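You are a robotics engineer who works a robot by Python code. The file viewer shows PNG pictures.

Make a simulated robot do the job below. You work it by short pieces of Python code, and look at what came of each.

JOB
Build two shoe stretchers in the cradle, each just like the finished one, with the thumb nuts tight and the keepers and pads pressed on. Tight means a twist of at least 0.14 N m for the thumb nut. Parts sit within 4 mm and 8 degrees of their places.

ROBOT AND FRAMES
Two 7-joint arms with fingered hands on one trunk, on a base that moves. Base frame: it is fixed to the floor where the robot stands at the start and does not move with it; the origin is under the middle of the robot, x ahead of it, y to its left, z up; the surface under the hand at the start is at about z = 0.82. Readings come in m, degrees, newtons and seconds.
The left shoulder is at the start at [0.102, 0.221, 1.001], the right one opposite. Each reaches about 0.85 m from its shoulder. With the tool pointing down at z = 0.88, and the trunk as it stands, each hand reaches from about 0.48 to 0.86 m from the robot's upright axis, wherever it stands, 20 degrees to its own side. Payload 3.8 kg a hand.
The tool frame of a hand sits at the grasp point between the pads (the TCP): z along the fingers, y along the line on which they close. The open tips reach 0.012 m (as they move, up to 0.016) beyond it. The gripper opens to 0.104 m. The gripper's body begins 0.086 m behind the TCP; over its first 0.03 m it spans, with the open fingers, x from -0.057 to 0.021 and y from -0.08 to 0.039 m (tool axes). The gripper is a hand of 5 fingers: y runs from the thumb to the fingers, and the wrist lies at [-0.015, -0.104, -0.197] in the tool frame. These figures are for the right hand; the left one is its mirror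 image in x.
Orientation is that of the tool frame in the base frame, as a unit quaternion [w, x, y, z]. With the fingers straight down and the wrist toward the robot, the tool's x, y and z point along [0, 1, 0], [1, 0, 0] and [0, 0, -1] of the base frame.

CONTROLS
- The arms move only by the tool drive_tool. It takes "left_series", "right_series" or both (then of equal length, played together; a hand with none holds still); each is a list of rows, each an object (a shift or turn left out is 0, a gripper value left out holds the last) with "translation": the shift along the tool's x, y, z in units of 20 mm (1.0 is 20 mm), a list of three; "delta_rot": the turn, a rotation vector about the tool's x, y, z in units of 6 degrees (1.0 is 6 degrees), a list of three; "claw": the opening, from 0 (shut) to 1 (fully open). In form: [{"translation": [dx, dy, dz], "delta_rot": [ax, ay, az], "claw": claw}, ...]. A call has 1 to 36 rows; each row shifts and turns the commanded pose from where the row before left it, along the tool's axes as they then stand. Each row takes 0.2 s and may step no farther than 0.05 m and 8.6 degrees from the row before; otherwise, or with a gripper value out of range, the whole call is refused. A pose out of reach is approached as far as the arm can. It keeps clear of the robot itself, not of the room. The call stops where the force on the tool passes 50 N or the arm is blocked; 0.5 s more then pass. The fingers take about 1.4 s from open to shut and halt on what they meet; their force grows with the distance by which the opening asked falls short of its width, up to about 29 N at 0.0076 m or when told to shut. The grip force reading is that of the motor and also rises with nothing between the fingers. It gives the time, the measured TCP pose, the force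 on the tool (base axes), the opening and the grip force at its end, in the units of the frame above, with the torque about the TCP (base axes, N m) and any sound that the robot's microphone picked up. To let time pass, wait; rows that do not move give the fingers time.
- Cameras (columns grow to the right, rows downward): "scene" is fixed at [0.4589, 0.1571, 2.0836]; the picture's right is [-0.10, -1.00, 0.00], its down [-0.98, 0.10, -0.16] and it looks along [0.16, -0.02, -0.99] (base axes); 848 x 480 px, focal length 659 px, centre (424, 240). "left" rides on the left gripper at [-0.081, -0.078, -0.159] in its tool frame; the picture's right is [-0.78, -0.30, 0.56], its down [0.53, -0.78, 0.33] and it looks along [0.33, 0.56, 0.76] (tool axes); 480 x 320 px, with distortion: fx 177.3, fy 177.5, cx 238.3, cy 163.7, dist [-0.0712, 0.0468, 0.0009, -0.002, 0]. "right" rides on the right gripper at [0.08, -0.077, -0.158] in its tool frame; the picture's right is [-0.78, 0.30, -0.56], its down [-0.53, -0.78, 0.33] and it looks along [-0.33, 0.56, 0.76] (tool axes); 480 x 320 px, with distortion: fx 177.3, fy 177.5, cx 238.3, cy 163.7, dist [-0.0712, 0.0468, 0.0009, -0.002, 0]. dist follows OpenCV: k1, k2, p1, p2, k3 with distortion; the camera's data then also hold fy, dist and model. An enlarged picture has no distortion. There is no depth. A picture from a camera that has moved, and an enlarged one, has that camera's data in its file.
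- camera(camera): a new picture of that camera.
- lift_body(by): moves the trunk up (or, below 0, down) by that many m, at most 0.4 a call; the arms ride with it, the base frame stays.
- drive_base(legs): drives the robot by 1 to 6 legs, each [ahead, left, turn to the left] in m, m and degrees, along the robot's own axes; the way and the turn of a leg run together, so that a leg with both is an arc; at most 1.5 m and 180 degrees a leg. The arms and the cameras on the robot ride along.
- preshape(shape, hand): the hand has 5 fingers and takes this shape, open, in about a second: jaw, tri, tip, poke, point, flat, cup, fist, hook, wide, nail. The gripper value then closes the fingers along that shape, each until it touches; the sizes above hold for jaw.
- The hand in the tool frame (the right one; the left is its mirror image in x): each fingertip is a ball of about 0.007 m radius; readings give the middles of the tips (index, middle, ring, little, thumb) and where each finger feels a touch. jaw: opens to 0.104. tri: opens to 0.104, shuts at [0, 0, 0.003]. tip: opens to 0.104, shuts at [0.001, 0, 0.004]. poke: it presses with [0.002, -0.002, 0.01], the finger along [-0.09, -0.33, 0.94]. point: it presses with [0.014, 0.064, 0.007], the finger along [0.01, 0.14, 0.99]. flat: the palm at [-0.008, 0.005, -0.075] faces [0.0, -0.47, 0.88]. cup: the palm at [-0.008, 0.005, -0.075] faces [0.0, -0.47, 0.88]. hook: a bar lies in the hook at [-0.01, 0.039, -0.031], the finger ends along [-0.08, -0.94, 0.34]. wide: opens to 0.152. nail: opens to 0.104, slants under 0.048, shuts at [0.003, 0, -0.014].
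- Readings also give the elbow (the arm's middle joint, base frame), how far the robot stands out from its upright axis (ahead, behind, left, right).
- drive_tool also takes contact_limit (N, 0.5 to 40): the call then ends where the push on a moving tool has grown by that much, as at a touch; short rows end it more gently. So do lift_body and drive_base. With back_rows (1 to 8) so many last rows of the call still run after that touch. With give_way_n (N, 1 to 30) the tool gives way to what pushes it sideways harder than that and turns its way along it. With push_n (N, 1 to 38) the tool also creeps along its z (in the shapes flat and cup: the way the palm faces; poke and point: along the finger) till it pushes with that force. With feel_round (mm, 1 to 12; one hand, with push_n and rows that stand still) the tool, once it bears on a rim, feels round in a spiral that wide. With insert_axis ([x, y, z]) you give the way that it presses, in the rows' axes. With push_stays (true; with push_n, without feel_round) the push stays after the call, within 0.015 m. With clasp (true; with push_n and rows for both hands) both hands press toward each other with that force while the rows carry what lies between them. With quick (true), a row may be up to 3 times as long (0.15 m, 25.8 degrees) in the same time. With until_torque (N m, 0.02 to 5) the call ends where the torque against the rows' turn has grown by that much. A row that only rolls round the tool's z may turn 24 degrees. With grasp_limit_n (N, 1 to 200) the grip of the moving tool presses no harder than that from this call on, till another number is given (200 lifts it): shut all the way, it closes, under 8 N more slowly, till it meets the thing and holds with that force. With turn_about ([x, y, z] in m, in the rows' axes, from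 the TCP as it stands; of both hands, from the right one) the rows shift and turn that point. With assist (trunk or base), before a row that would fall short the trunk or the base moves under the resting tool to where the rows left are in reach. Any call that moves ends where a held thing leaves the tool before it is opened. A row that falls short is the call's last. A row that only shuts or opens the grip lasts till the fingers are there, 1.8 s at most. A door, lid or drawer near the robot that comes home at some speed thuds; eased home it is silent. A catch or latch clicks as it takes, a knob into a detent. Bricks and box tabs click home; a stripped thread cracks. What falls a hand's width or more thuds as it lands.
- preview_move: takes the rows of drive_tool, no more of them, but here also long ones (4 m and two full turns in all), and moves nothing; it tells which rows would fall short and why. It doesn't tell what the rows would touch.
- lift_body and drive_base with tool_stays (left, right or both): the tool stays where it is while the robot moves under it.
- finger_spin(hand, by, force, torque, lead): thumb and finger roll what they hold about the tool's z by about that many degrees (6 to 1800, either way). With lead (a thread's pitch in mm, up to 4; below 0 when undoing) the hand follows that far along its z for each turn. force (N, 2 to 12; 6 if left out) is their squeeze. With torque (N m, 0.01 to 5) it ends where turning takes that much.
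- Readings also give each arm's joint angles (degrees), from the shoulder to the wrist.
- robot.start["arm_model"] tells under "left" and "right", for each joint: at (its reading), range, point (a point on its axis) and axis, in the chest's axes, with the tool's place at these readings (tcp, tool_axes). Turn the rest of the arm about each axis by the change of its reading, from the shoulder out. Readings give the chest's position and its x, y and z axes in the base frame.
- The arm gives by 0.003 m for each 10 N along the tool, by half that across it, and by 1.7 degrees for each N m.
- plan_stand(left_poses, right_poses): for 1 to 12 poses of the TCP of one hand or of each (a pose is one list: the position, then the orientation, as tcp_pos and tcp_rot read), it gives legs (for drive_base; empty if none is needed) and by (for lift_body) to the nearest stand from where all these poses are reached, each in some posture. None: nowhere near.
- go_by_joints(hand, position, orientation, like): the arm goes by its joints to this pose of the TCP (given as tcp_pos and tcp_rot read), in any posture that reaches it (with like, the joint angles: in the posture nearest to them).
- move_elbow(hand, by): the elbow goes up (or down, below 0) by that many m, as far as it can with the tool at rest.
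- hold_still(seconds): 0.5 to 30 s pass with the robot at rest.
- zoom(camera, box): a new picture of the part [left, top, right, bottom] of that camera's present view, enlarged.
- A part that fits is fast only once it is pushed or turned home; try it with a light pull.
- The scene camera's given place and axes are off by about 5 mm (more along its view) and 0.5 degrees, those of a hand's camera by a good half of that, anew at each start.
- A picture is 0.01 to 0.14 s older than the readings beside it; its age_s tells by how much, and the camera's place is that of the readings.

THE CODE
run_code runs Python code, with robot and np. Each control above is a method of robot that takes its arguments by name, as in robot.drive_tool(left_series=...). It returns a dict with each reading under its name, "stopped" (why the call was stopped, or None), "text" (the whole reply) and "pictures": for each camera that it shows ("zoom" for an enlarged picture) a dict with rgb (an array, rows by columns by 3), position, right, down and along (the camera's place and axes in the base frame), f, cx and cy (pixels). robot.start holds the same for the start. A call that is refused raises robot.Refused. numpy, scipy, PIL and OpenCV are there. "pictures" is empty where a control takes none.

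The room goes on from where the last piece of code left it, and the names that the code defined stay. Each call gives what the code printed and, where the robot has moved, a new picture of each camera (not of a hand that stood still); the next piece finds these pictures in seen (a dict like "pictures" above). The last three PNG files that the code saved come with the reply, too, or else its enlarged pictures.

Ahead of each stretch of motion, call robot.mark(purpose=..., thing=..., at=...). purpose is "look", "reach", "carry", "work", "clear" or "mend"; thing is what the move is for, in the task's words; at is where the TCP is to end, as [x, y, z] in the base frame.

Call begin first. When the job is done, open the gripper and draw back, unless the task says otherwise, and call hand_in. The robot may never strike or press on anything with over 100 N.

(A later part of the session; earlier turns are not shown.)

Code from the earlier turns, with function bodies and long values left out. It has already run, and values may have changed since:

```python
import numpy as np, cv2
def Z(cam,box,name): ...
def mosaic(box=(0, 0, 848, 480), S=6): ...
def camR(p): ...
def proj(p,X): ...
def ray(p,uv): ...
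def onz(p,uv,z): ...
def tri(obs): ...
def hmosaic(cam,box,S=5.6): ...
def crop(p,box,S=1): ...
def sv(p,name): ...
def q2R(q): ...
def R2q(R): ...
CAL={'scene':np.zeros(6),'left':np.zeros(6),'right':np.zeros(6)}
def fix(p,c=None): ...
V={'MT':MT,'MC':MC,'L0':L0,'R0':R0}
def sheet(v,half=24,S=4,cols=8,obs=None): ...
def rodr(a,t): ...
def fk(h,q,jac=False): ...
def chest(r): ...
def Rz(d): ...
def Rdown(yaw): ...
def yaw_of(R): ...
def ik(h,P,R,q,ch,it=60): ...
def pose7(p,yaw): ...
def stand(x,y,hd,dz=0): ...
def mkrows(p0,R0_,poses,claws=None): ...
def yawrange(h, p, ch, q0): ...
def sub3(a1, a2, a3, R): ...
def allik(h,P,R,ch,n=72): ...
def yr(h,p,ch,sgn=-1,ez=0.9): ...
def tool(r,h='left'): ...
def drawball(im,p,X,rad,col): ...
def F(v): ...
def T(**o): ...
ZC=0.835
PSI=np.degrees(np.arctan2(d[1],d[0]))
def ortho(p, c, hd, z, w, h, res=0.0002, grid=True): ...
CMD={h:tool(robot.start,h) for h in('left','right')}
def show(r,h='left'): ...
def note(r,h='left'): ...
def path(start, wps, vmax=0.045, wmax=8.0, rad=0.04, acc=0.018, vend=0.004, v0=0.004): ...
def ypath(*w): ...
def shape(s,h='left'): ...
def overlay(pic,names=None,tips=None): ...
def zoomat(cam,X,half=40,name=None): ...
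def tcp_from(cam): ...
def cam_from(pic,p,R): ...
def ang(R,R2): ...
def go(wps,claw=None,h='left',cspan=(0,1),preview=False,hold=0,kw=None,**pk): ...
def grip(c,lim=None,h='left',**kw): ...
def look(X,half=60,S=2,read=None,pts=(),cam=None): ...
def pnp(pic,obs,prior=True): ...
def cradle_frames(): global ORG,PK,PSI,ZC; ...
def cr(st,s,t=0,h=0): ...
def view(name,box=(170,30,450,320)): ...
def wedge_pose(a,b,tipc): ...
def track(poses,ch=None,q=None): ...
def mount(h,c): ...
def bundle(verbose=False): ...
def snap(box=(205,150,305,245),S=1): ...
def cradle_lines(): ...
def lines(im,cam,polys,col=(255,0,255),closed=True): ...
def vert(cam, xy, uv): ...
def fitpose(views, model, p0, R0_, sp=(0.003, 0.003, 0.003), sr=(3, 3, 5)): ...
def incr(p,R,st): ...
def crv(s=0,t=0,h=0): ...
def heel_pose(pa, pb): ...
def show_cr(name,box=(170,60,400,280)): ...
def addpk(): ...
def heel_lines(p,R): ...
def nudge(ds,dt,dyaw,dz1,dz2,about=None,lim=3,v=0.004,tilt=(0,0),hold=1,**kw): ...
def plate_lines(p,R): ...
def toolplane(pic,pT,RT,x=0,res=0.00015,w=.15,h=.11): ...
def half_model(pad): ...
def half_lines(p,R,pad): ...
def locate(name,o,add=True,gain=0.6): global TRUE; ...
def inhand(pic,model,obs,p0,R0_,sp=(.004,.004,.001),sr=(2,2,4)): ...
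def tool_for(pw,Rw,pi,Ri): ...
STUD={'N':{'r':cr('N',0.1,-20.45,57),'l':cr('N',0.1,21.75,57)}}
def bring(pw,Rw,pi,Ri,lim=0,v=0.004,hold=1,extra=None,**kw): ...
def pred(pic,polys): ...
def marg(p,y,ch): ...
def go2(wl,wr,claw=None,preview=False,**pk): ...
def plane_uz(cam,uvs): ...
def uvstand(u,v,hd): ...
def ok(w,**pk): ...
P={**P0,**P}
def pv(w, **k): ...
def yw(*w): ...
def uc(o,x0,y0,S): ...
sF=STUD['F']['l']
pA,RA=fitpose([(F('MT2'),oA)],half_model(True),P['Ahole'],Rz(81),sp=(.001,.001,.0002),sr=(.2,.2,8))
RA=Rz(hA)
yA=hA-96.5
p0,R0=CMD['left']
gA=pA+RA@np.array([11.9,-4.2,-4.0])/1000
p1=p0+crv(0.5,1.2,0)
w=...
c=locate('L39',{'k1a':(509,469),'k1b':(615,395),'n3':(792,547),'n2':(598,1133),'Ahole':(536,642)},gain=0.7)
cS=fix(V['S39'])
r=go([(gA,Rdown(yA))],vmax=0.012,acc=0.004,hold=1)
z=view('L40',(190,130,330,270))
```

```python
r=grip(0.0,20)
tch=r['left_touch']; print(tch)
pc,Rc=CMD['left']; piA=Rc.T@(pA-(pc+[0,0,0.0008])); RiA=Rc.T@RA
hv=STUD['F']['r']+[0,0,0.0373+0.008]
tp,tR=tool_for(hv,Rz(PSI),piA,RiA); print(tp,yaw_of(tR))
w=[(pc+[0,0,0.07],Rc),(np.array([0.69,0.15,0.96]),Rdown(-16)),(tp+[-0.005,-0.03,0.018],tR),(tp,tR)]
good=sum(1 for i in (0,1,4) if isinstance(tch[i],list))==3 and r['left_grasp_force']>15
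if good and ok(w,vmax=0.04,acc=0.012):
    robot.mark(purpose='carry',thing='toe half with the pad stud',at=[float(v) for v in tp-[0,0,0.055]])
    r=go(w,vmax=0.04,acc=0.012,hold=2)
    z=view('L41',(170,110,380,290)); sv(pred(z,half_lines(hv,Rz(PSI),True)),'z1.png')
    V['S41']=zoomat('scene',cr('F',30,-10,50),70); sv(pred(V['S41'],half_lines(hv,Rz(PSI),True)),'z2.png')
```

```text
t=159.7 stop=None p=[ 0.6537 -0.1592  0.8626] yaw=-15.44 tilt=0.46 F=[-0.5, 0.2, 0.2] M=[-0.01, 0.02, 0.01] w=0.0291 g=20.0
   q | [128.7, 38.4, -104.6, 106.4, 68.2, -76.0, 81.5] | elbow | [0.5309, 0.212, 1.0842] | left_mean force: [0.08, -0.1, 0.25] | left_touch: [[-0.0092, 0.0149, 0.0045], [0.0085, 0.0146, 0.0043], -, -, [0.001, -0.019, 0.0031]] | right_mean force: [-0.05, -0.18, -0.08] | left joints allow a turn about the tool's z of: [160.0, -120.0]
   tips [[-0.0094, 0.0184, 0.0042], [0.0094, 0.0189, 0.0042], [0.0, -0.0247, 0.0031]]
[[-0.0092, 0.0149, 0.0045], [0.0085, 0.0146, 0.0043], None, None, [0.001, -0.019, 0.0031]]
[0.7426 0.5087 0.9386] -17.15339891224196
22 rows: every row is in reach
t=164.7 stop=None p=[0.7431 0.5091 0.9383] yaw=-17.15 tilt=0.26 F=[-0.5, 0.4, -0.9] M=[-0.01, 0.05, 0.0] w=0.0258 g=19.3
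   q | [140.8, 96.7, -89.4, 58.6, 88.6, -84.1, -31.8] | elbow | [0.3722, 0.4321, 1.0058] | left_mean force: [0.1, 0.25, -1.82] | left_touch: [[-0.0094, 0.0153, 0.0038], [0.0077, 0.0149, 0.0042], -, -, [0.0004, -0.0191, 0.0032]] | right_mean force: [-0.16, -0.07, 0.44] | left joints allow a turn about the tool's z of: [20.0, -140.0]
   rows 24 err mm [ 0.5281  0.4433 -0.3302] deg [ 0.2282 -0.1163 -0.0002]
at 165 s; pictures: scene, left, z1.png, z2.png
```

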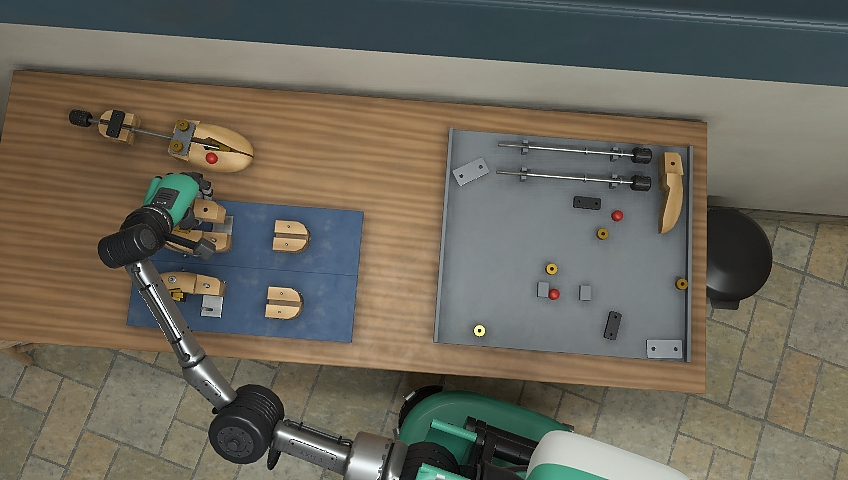

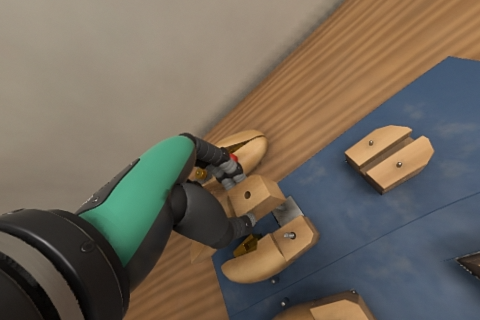

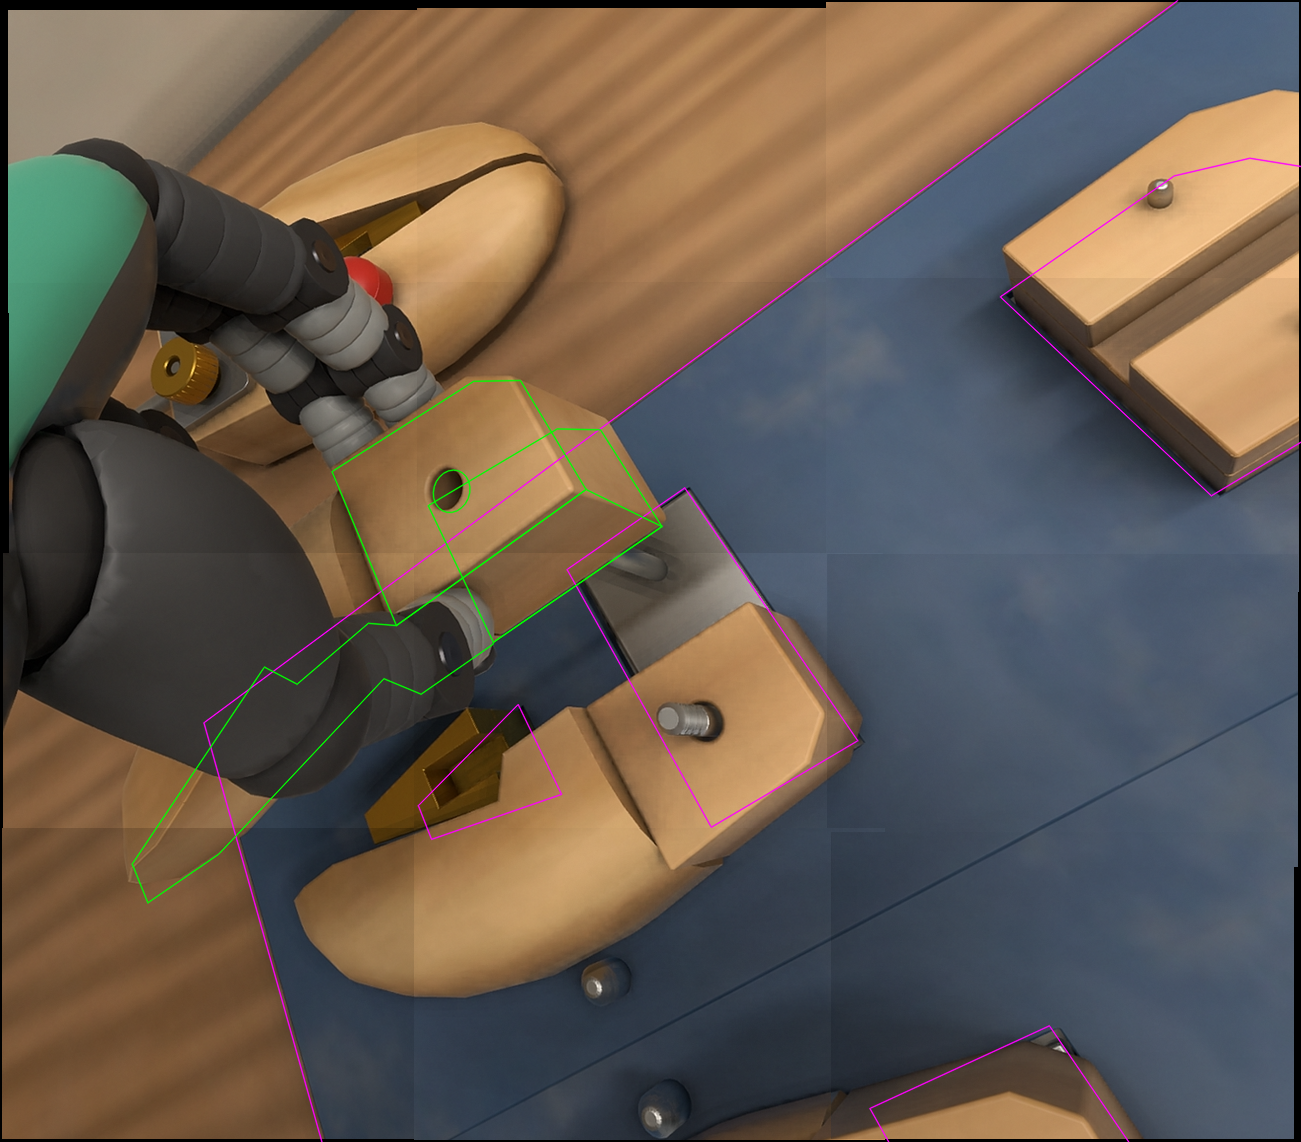

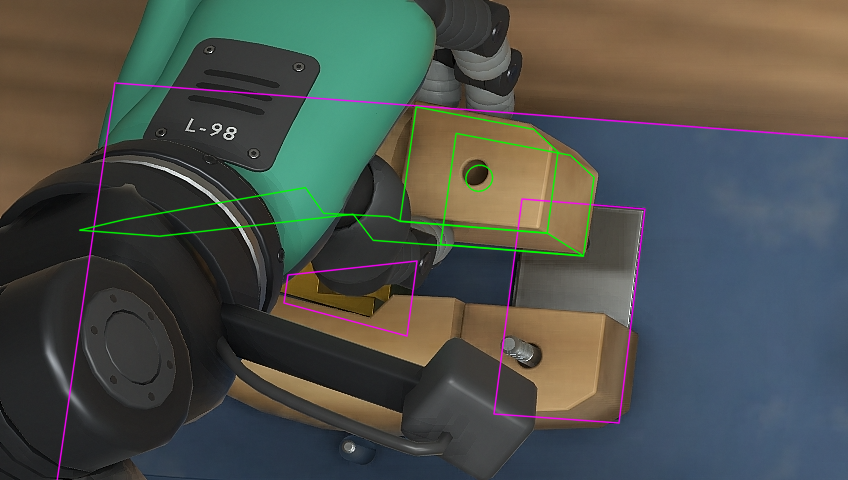

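```python
sv(crop(V['L41'],(300,340,900,800),2.5),'z1.png'); sv(crop(V['S41'],(380,80,680,380),4),'z2.png'); sv(crop(V['L41'],(550,150,1300,1140),1.3),'z3.png')
```

```text
at 165 s; pictures: z1.png, z2.png, z3.png
```

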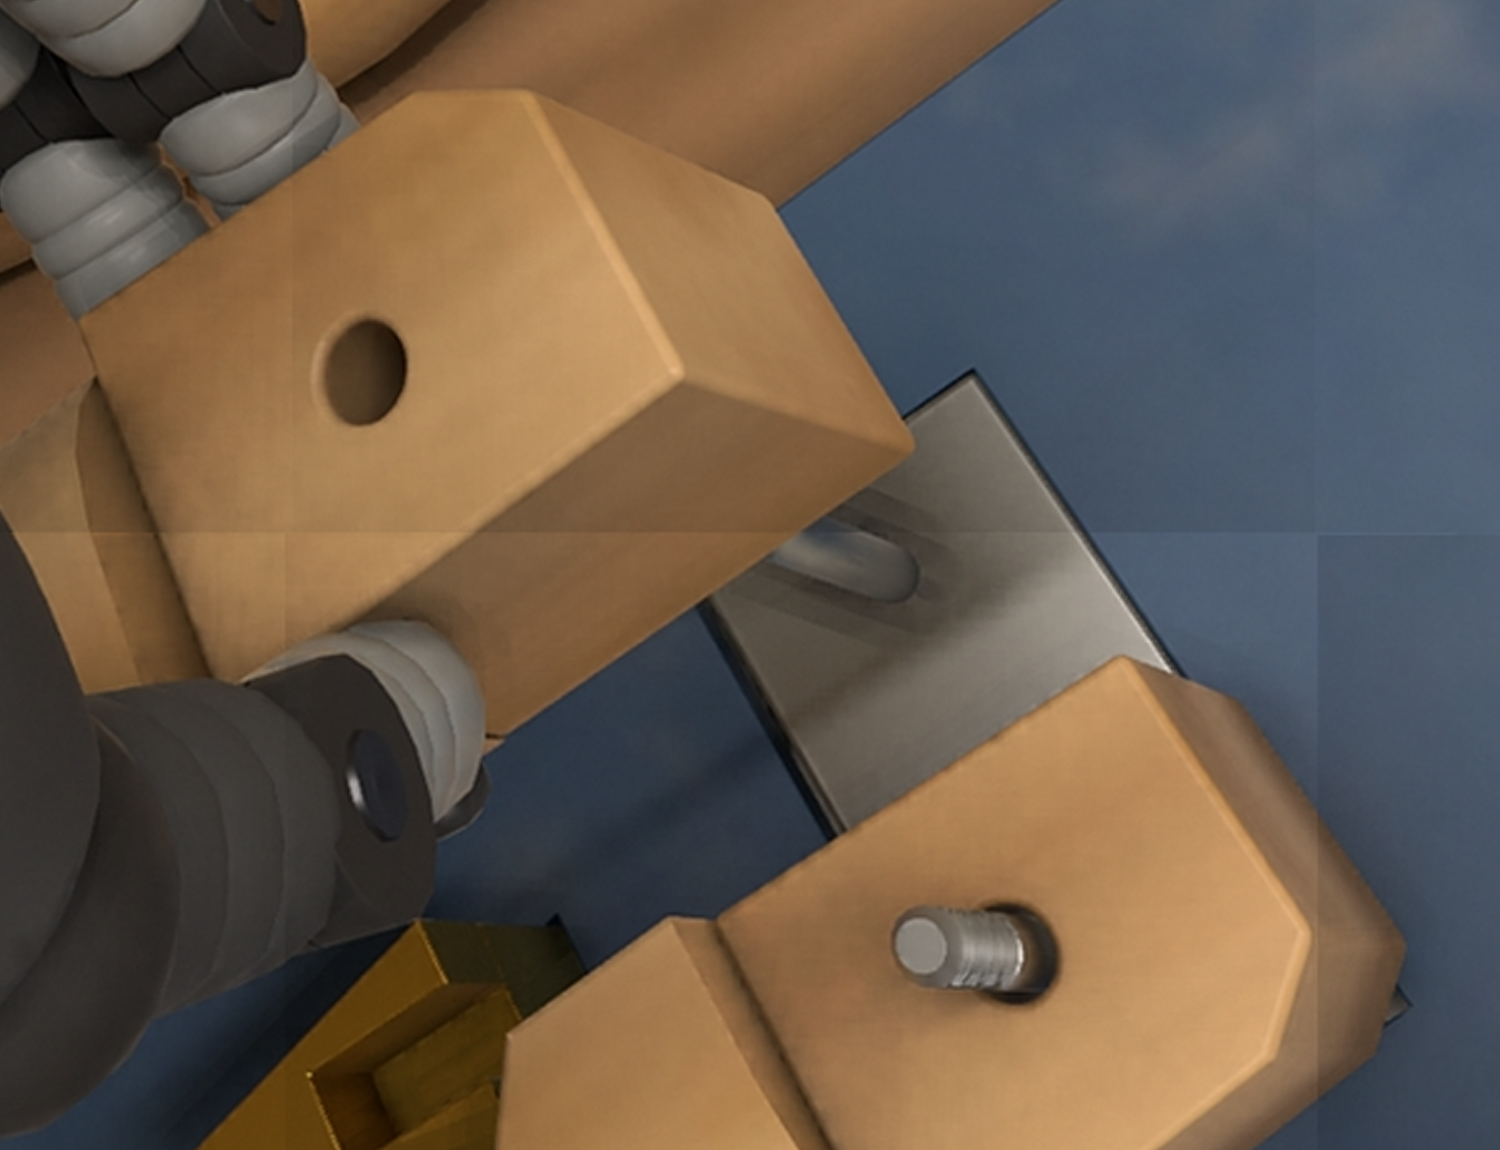

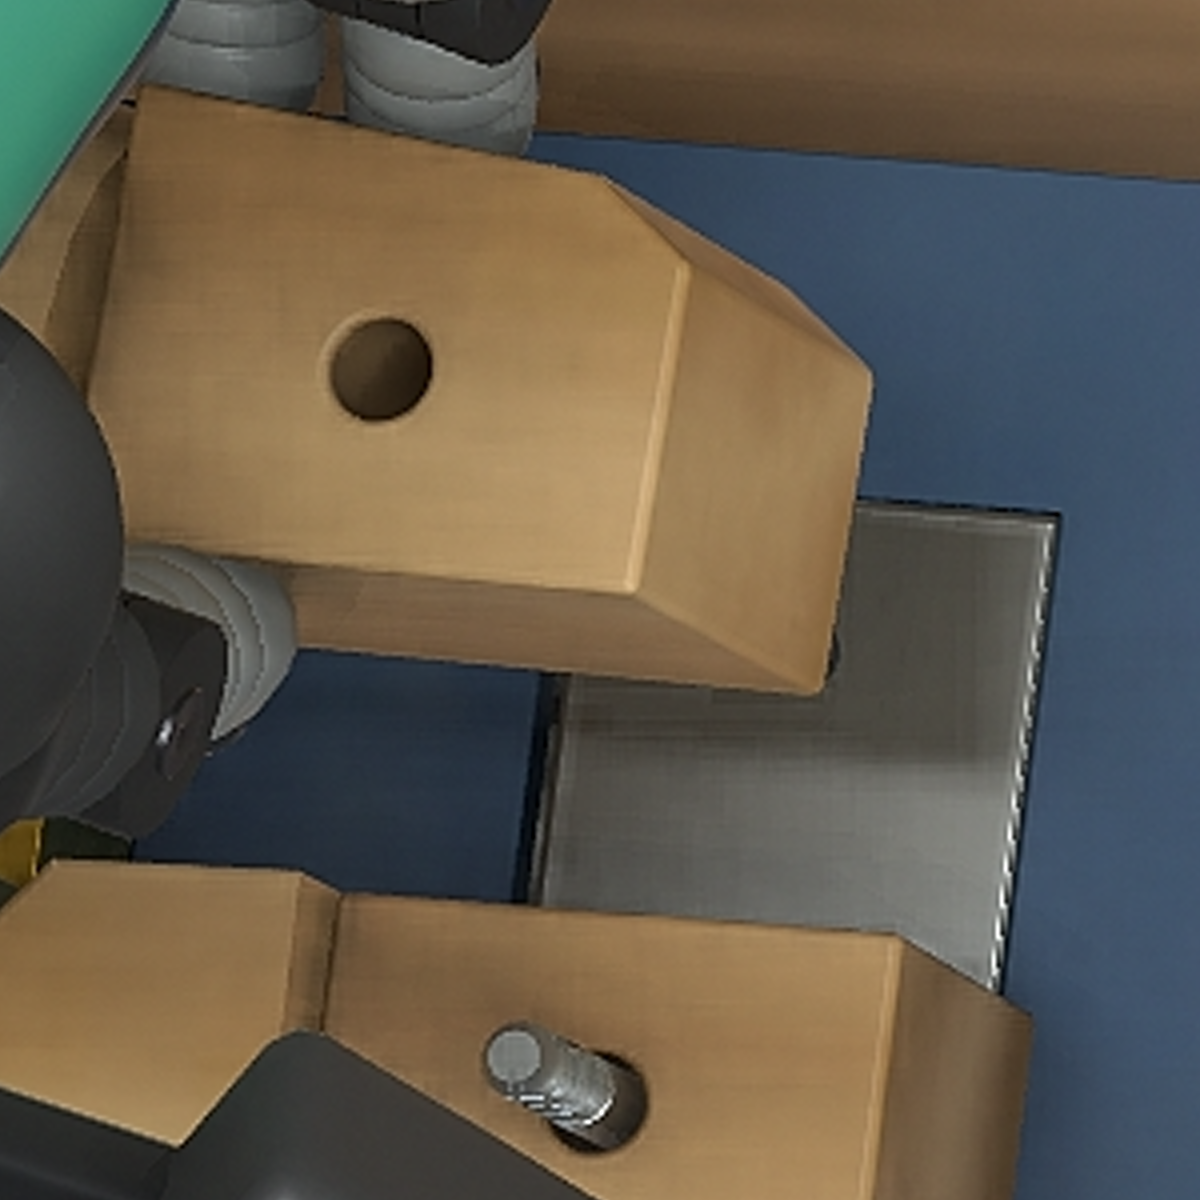

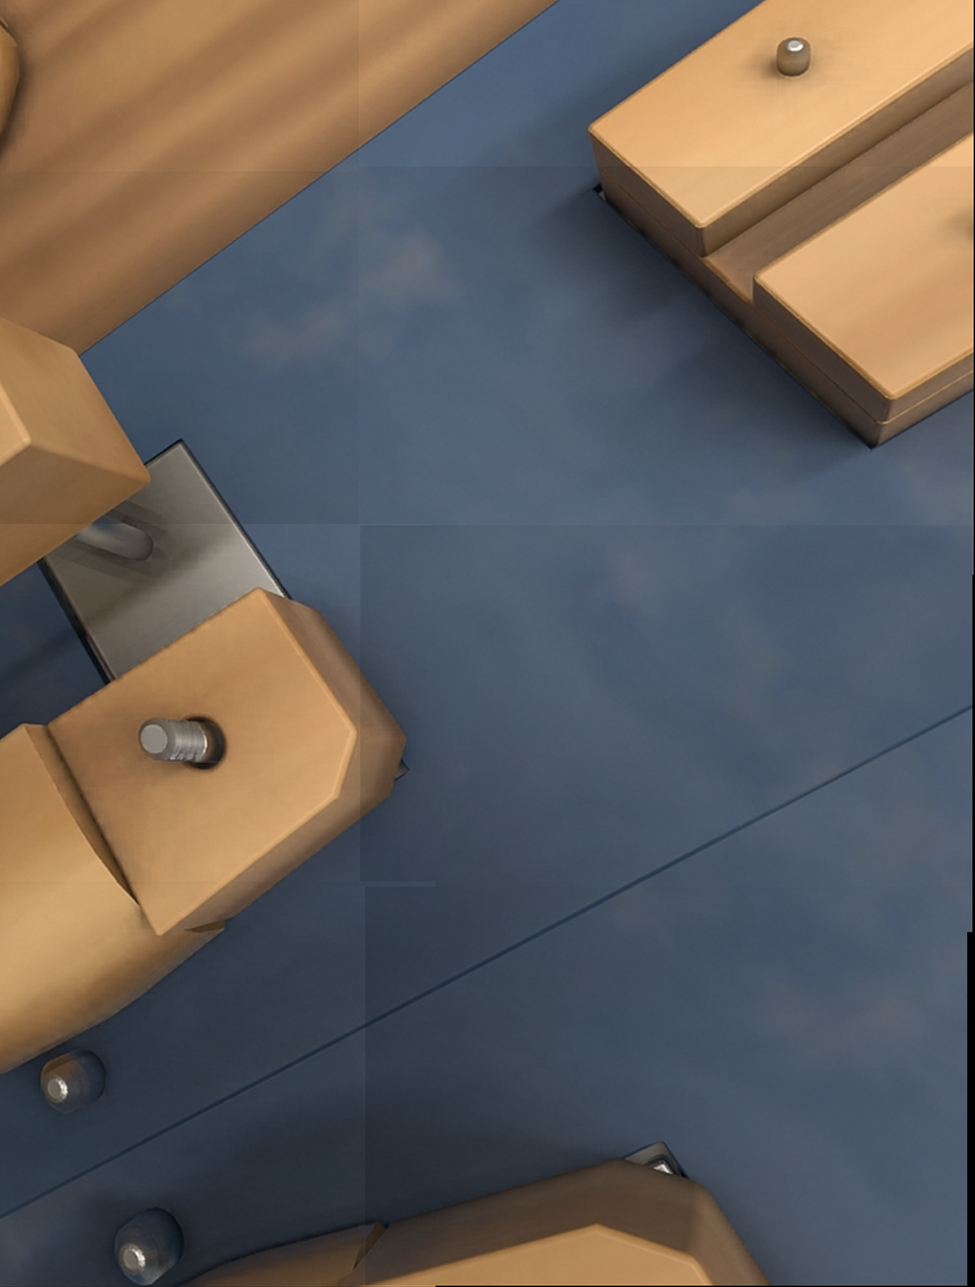

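```python
P['sFl']=STUD['F']['l']; P['sFr']=STUD['F']['r']
o={**uc({'Fp1':(975,368),'Fp2':(1414,1006),'sFl':(920,946),'Fw1':(556,913)},300,340,2.5),**uc({'Fh0':(591,190),'Fh7':(872,450),'post1':(56,1088),'post2':(134,1258),'pkN2':(664,1141)},550,150,1.3)}
c=locate('L41',o,gain=0.7)
oL=uc({'hole':(362,370),'rit':(683,376),'c1':(531,91),'c2':(413,91),'oft':(79,319),'rib':(916,447),'c1b':(765,193)},300,340,2.5)
oS=uc({'hole':(380,369),'rit':(636,593),'c1':(688,264),'c2':(604,177),'oft':(141,86),'rib':(822,694),'c1b':(874,376)},380,80,4)
cS=fix(V['S41'])
print('stud l in scene',proj(cS,STUD['F']['l']),uc({0:(513,1056)},380,80,4))
ph,Rh=fitpose([(c,oL),(cS,oS)],half_model(True),hv,Rz(PSI))
print(incr(ph,Rh,'F'),'bottom',incr(ph+Rh@[0,0,-.0373],Rh,'F')[0],'stud',incr(STUD['F']['r'],Rh,'F')[0])
pi,Ri=TRUE[1].T@(ph-TRUE[0]),TRUE[1].T@Rh; print(pi*1000)
# seated half D
oLd=uc({'hole':(1020,951),'rit':(1125,656),'c1':(1311,938),'c2':(1274,1060),'ift':(717,920),'neck':(671,916),'sht':(508,1036),'rib':(1240,703),'c1b':(1407,948)},300,340,2.5)
oSd=uc({'rit':(899,936),'ift':(341,895),'neck':(302,872),'sht':(54,860),'rib':(1033,1018),'hole':(598,1101)},380,80,4)
pd_,Rd_=fitpose([(c,oLd),(cS,oSd)],half_model(False),np.r_[STUD['F']['l'][:2],ZC+.0373],Rz(PSI)); print('D',incr(pd_,Rd_,'F'))
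sv(lines(V['L41']['rgb'].copy(),c,half_lines(ph,Rh,True)+half_lines(pd_,Rd_,False),(0,255,0)),'z1.png')
```

```text
pnp res [-0.2, 0.8, -1.7, 0.1, 0.7, 0.2, 1.1, 2.2, 2.4, -1.2, -1.1, -2.1, 0.7, -0.2, -0.5, -0.8, -0.4, 1.5] d [-0.2478  0.0101  1.2538] [ 0.0148  0.005  -0.0597]
  vision tcp [0.7437 0.5092 0.9384] yaw -17.25 minus cmd [ 1.1496  0.5603 -0.2705] [ 0.1873 -0.0015 -0.0925] minus reading [0.6215 0.117  0.0597]
stud l in scene [508.4414 344.2923] {0: (508.25, 344.0)}
fit res [-0.6, 0.8, 0.9, -1.5, -1.2, -0.3, 1.1, 0.2, 0.5, -0.4, -0.2, -0.6, 0.2, 0.8, -0.6, 0.4, -0.2, 0.1, -0.1, 1.2, -1.5, 0.2, 1.0, -0.7, -0.4, -0.8, -0.1, 0.1]
  shift [1.4064 0.7839 1.6678] turn [-4.7383  1.1233 -1.645 ] sd [0.19 0.12 0.37] [0.26 0.28 0.23]
(array([  0.33, -23.18, 103.97]), array([ 0.23,  4.86, -1.65])) bottom [ -2.83 -22.98  66.8 ] stud [ -0.7  -21.94  57.  ]
[-11.9977  -2.632   -5.1734]
fit res [-4.8, 1.0, 0.4, 0.2, -0.0, -2.6, 0.2, 0.0, 0.2, 0.8, 0.2, 0.3, 0.1, -1.2, -1.0, -0.1, 0.6, -0.8, 0.6, 1.2, 0.2, 0.4, 0.2, 0.1, 0.1, -0.5, -0.4, 1.0, -1.1, 0.2]
  shift [-0.4543 -0.3081  0.8998] turn [ 0.0505  0.4799 -0.4107] sd [0.14 0.16 0.56] [0.29 0.28 0.19]
D (array([-0.97, 20.5 , 38.2 ]), array([ 0.48,  0.04, -0.41]))
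at 165 s; pictures: z1.png
```

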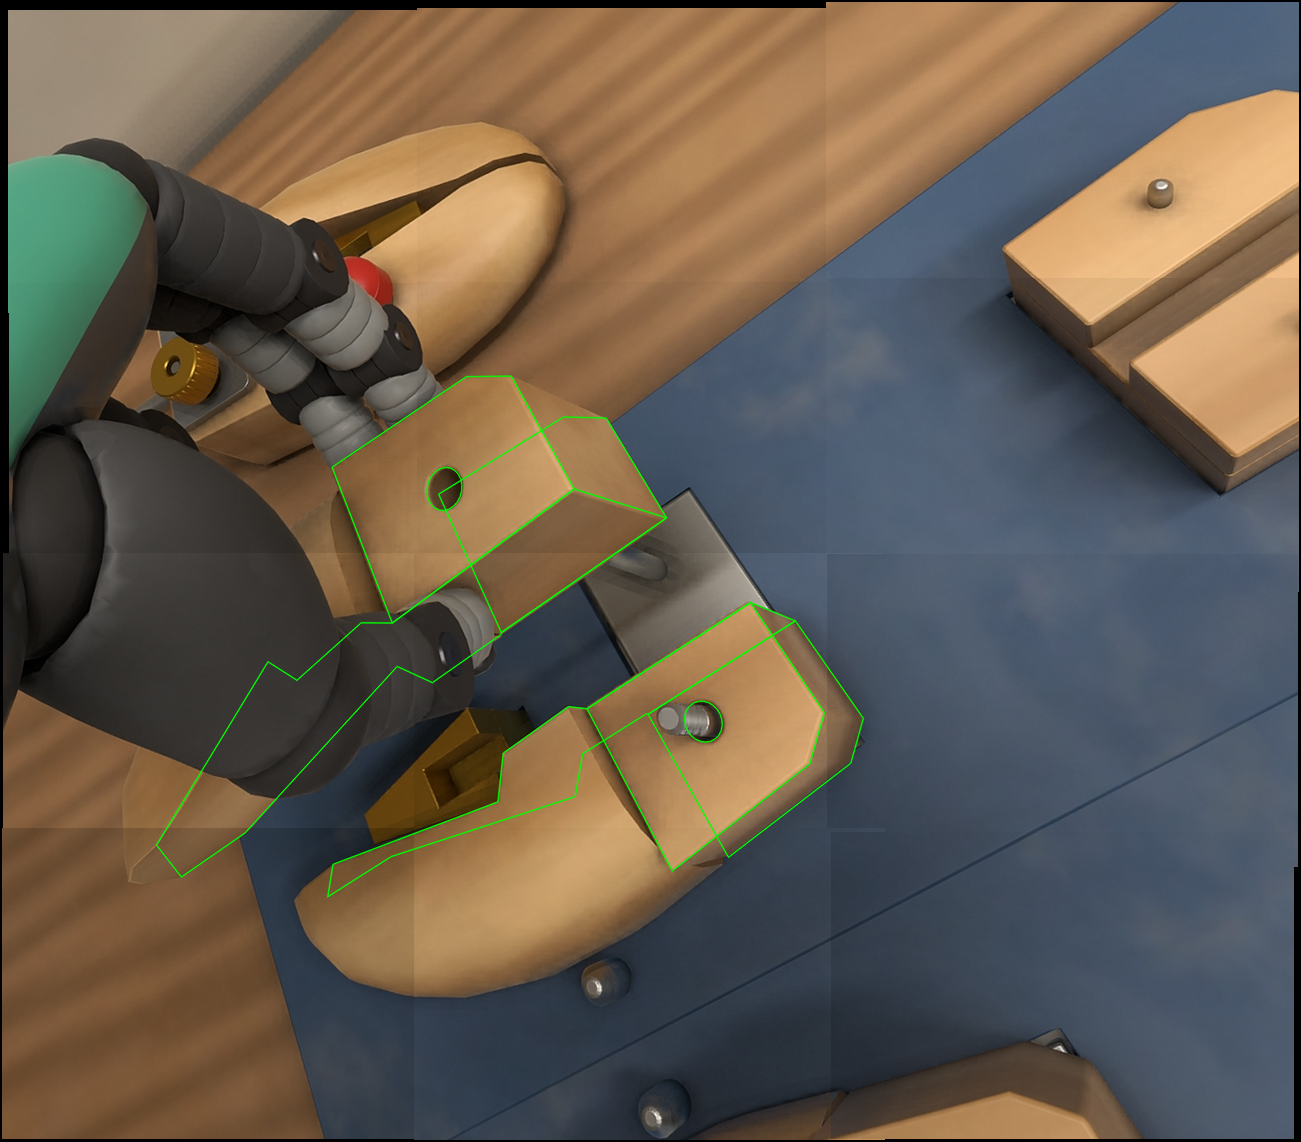

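```python
print('thumb in half',Ri.T@(np.array([0,-.0247,.0031])-pi)*1000)
Rw=Rz(PSI+0.2); sF=STUD['F']['r']
r=bring(sF+[0,0,0.0373+0.003],Rw,pi,Ri,lim=3,v=0.003,extra=np.array([0,0,-0.012]),hold=1)
z=view('L42',(190,110,380,270)); ph2=sF+[0,0,0.0373-0.009]; sv(pred(z,half_lines(ph2,Rw,True)),'z1.png')
V['S42']=zoomat('scene',cr('F',50,-10,50),70); sv(pred(V['S42'],half_lines(ph2,Rw,True)),'z2.png')
```

```text
thumb in half [14.5316 20.9357 -7.0653]
t=166.5 stop=None p=[0.7425 0.5096 0.9222] yaw=-15.53 tilt=5.03 F=[0.0, 0.7, -0.7] M=[-0.04, 0.02, 0.02] w=0.0258 g=20.1
   q | [138.7, 101.1, -90.6, 67.2, 85.3, -79.6, -28.3] | elbow | [0.3544, 0.4382, 0.9926] | left_touch: [[-0.0093, 0.015, 0.004], [0.0075, 0.0145, 0.004], -, -, [-0.0001, -0.0187, 0.0025]] | left joints allow a turn about the tool's z of: [40.0, -150.0]
   rows 8 err mm [0.4486 0.5926 1.4832] deg [ 0.018   0.2059 -0.1415]
at 167 s; pictures: scene, left, z1.png, z2.png
```

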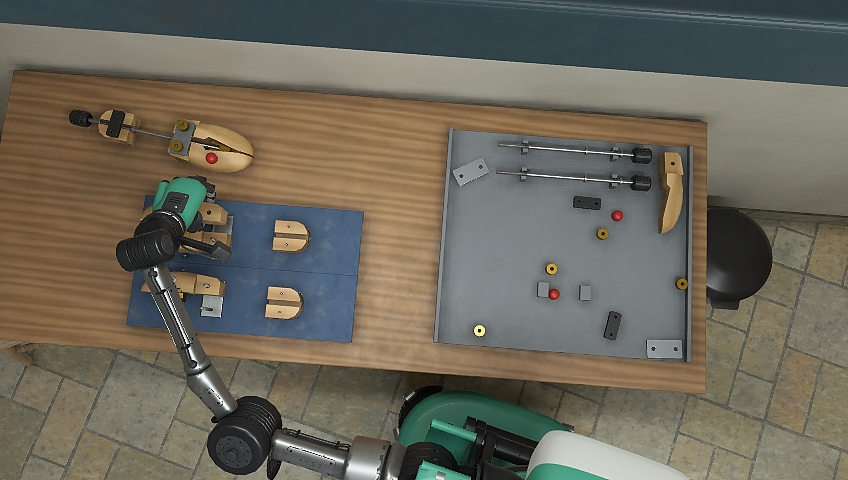

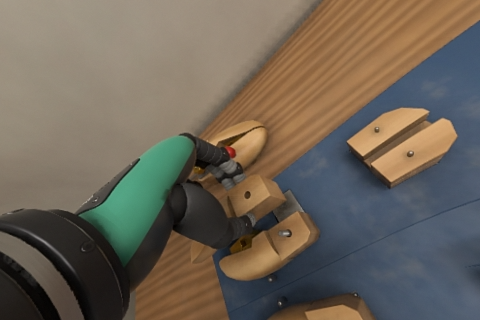

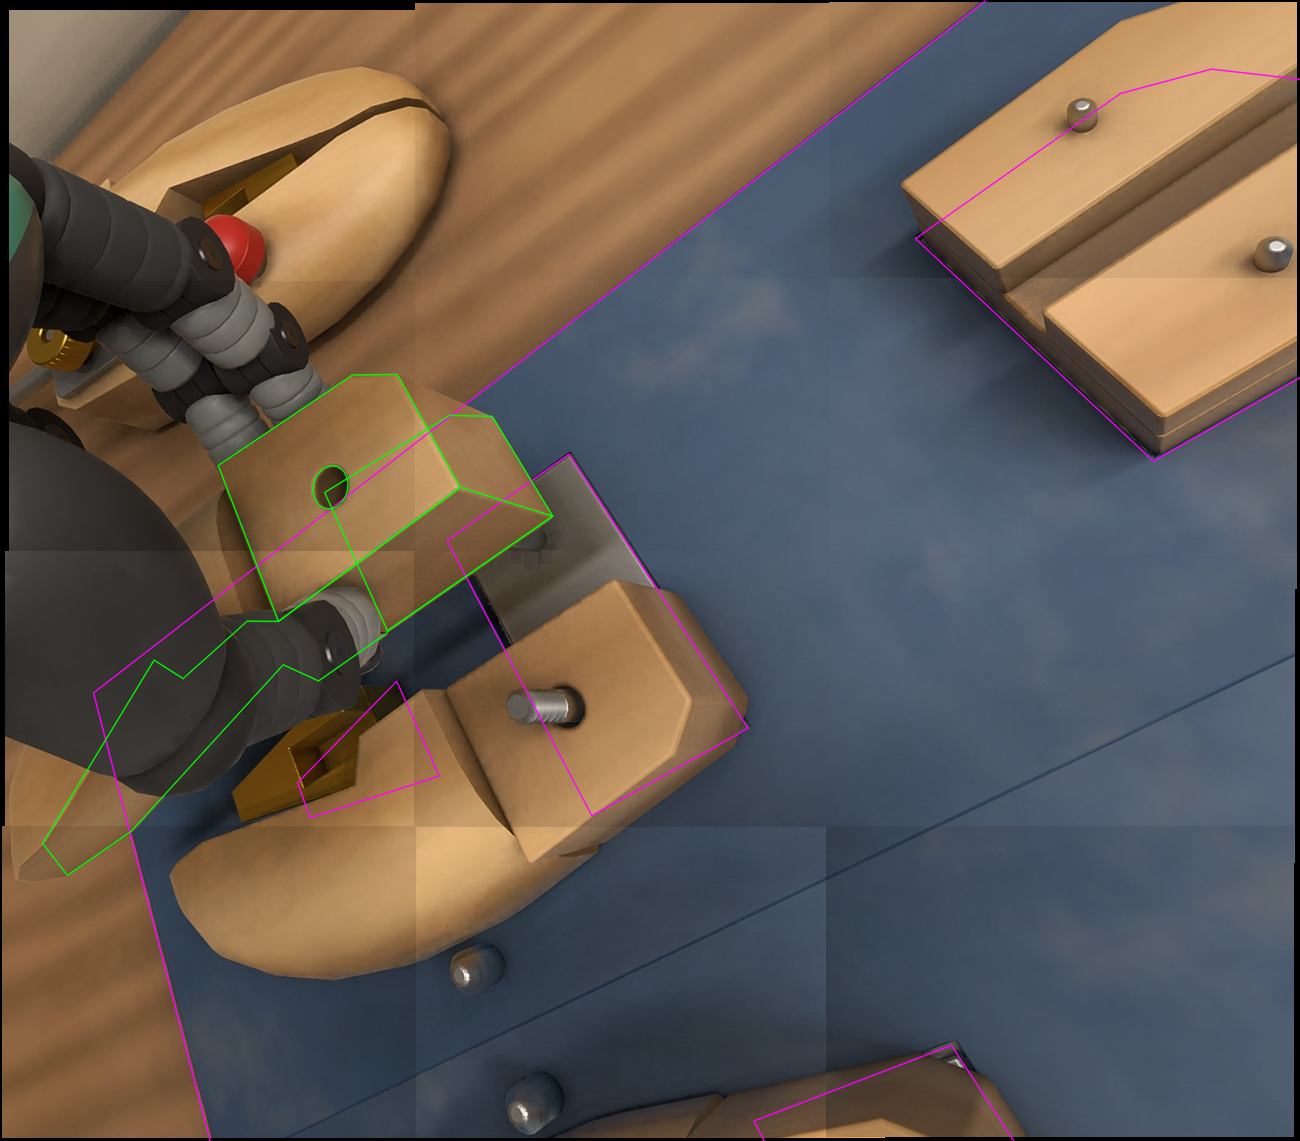

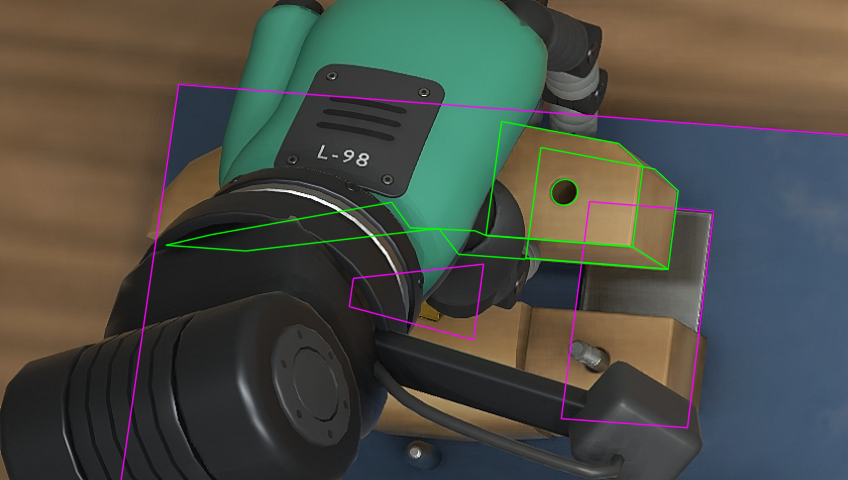

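```python
ph3=np.r_[sF[:2],ZC+0.038+0.013]
r=bring(ph3,Rw,pi,Ri,lim=2,v=0.005,hold=1)
print('tcp goal',tool_for(ph3,Rw,pi,Ri)[0])
z=view('L43',(190,130,330,270)); sv(pred(z,half_lines(ph3,Rw,True)),'z1.png'); sv(crop(z,(200,300,700,750),2.5),'z2.png')
```

```text
t=168.5 stop=None p=[0.7431 0.5093 0.8868] yaw=-15.53 tilt=5.03 F=[0.3, 0.0, -0.3] M=[-0.04, 0.0, -0.03] w=0.0257 g=19.7
   q | [136.3, 103.8, -94.3, 69.6, 87.9, -74.1, -28.4] | elbow | [0.3387, 0.4424, 0.9862] | left_touch: [[-0.0091, 0.0147, 0.0038], [0.0091, 0.0152, 0.0031], -, -, [0.0008, -0.0188, 0.003]] | left joints allow a turn about the tool's z of: [40.0, -150.0]
   rows 8 err mm [1.0486 0.2926 0.3832] deg [ 0.018   0.2059 -0.1415]
tcp goal [0.7421 0.509  0.8864]
at 169 s; pictures: scene, left, z1.png, z2.png
```

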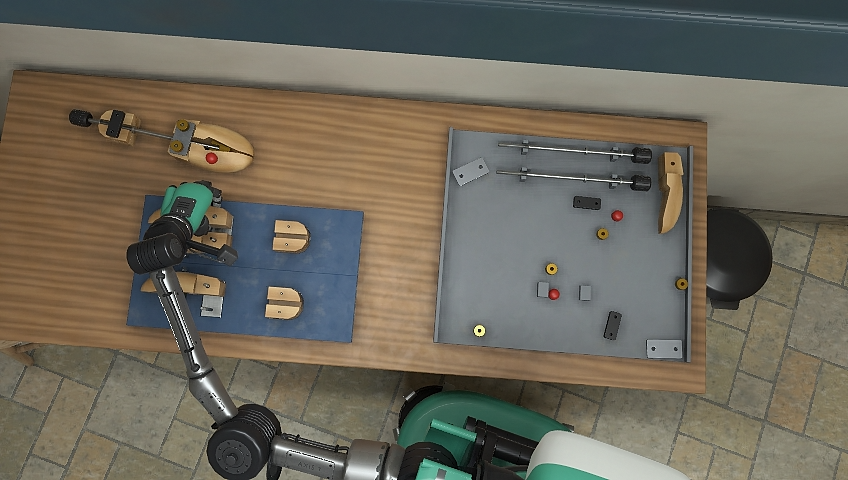

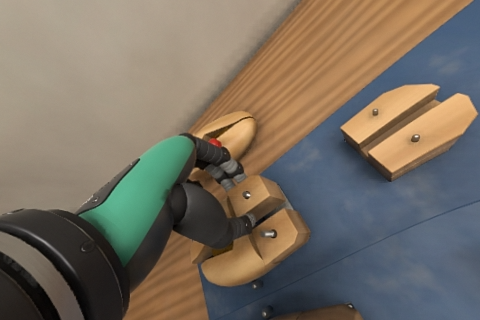

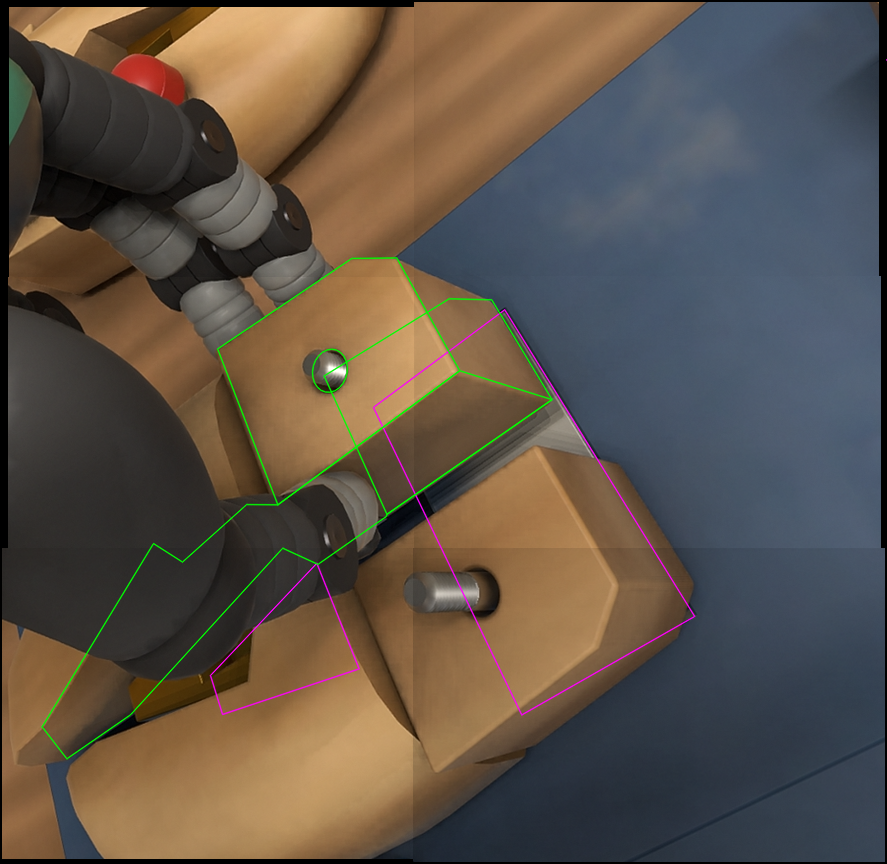

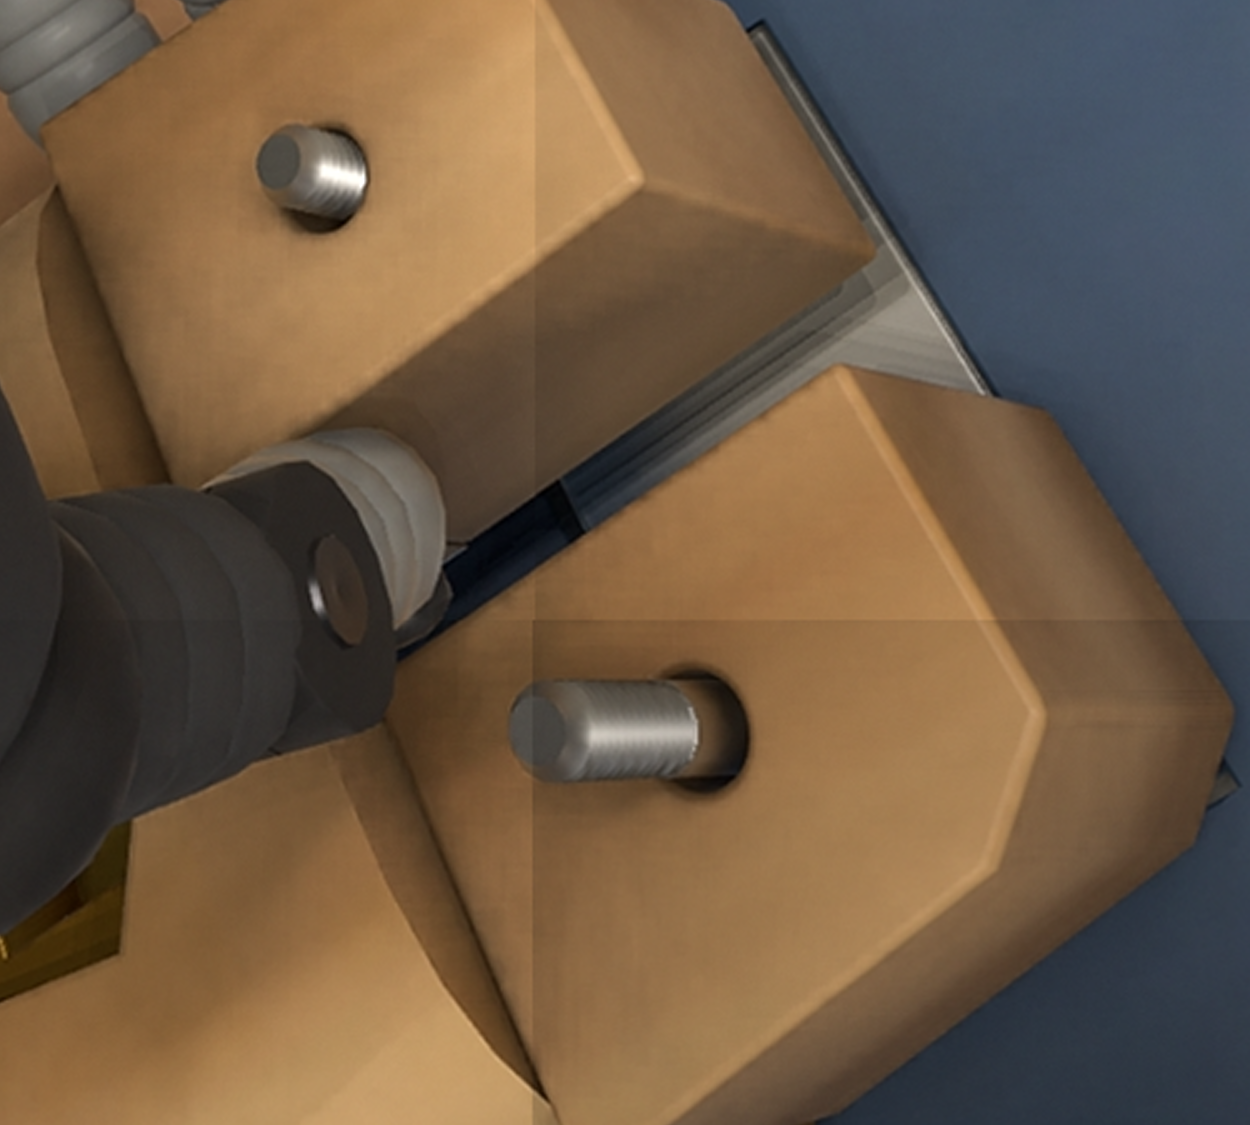

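```python
r=bring(ph3-[0,0,0.002],Rw,pi,Ri,lim=1.5,v=0.003,hold=0)
r=grip(0.365)
ph4=np.r_[sF[:2],ZC+0.0375]
z=view('L44',(190,130,330,270)); sv(pred(z,half_lines(ph4,Rw,True)),'z1.png'); sv(crop(z,(200,300,700,750),2.5),'z2.png')
```

```text
t=169.1 stop=None p=[0.7427 0.5085 0.8853] yaw=-15.53 tilt=5.03 F=[-0.1, -0.4, -2.2] M=[-0.05, 0.0, 0.01] w=0.0257 g=20.1
   q | [136.2, 103.9, -94.6, 69.6, 88.0, -73.8, -28.4] | elbow | [0.3387, 0.4424, 0.9862] | left_touch: [[-0.0097, 0.0145, 0.004], [0.008, 0.0155, 0.004], -, -, [0.0014, -0.0185, 0.0026]] | left joints allow a turn about the tool's z of: [40.0, -150.0]
   rows 1 err mm [ 0.6486 -0.5074  0.8832] deg [ 0.018   0.2059 -0.1415]
t=170.6 stop=None p=[0.7429 0.5079 0.8862] yaw=-15.60 tilt=5.11 F=[2.4, -0.7, 1.9] M=[0.02, 0.04, -0.02] w=0.0381 g=0.0
   q | [136.2, 103.9, -94.5, 69.7, 87.9, -73.9, -28.3] | elbow | [0.3387, 0.4424, 0.9862] | left_mean force: [0.89, -0.45, -0.07] | left_touch: [-, -, -, -, [-0.0026, -0.033, 0.0077]] | right_mean force: [-0.26, -0.13, 0.11] | left joints allow a turn about the tool's z of: [40.0, -150.0]
   tips [[-0.0094, 0.0255, 0.0038], [0.0086, 0.0259, 0.0044], [-0.0002, -0.0261, 0.0024]]
at 171 s; pictures: scene, left, z1.png, z2.png
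```

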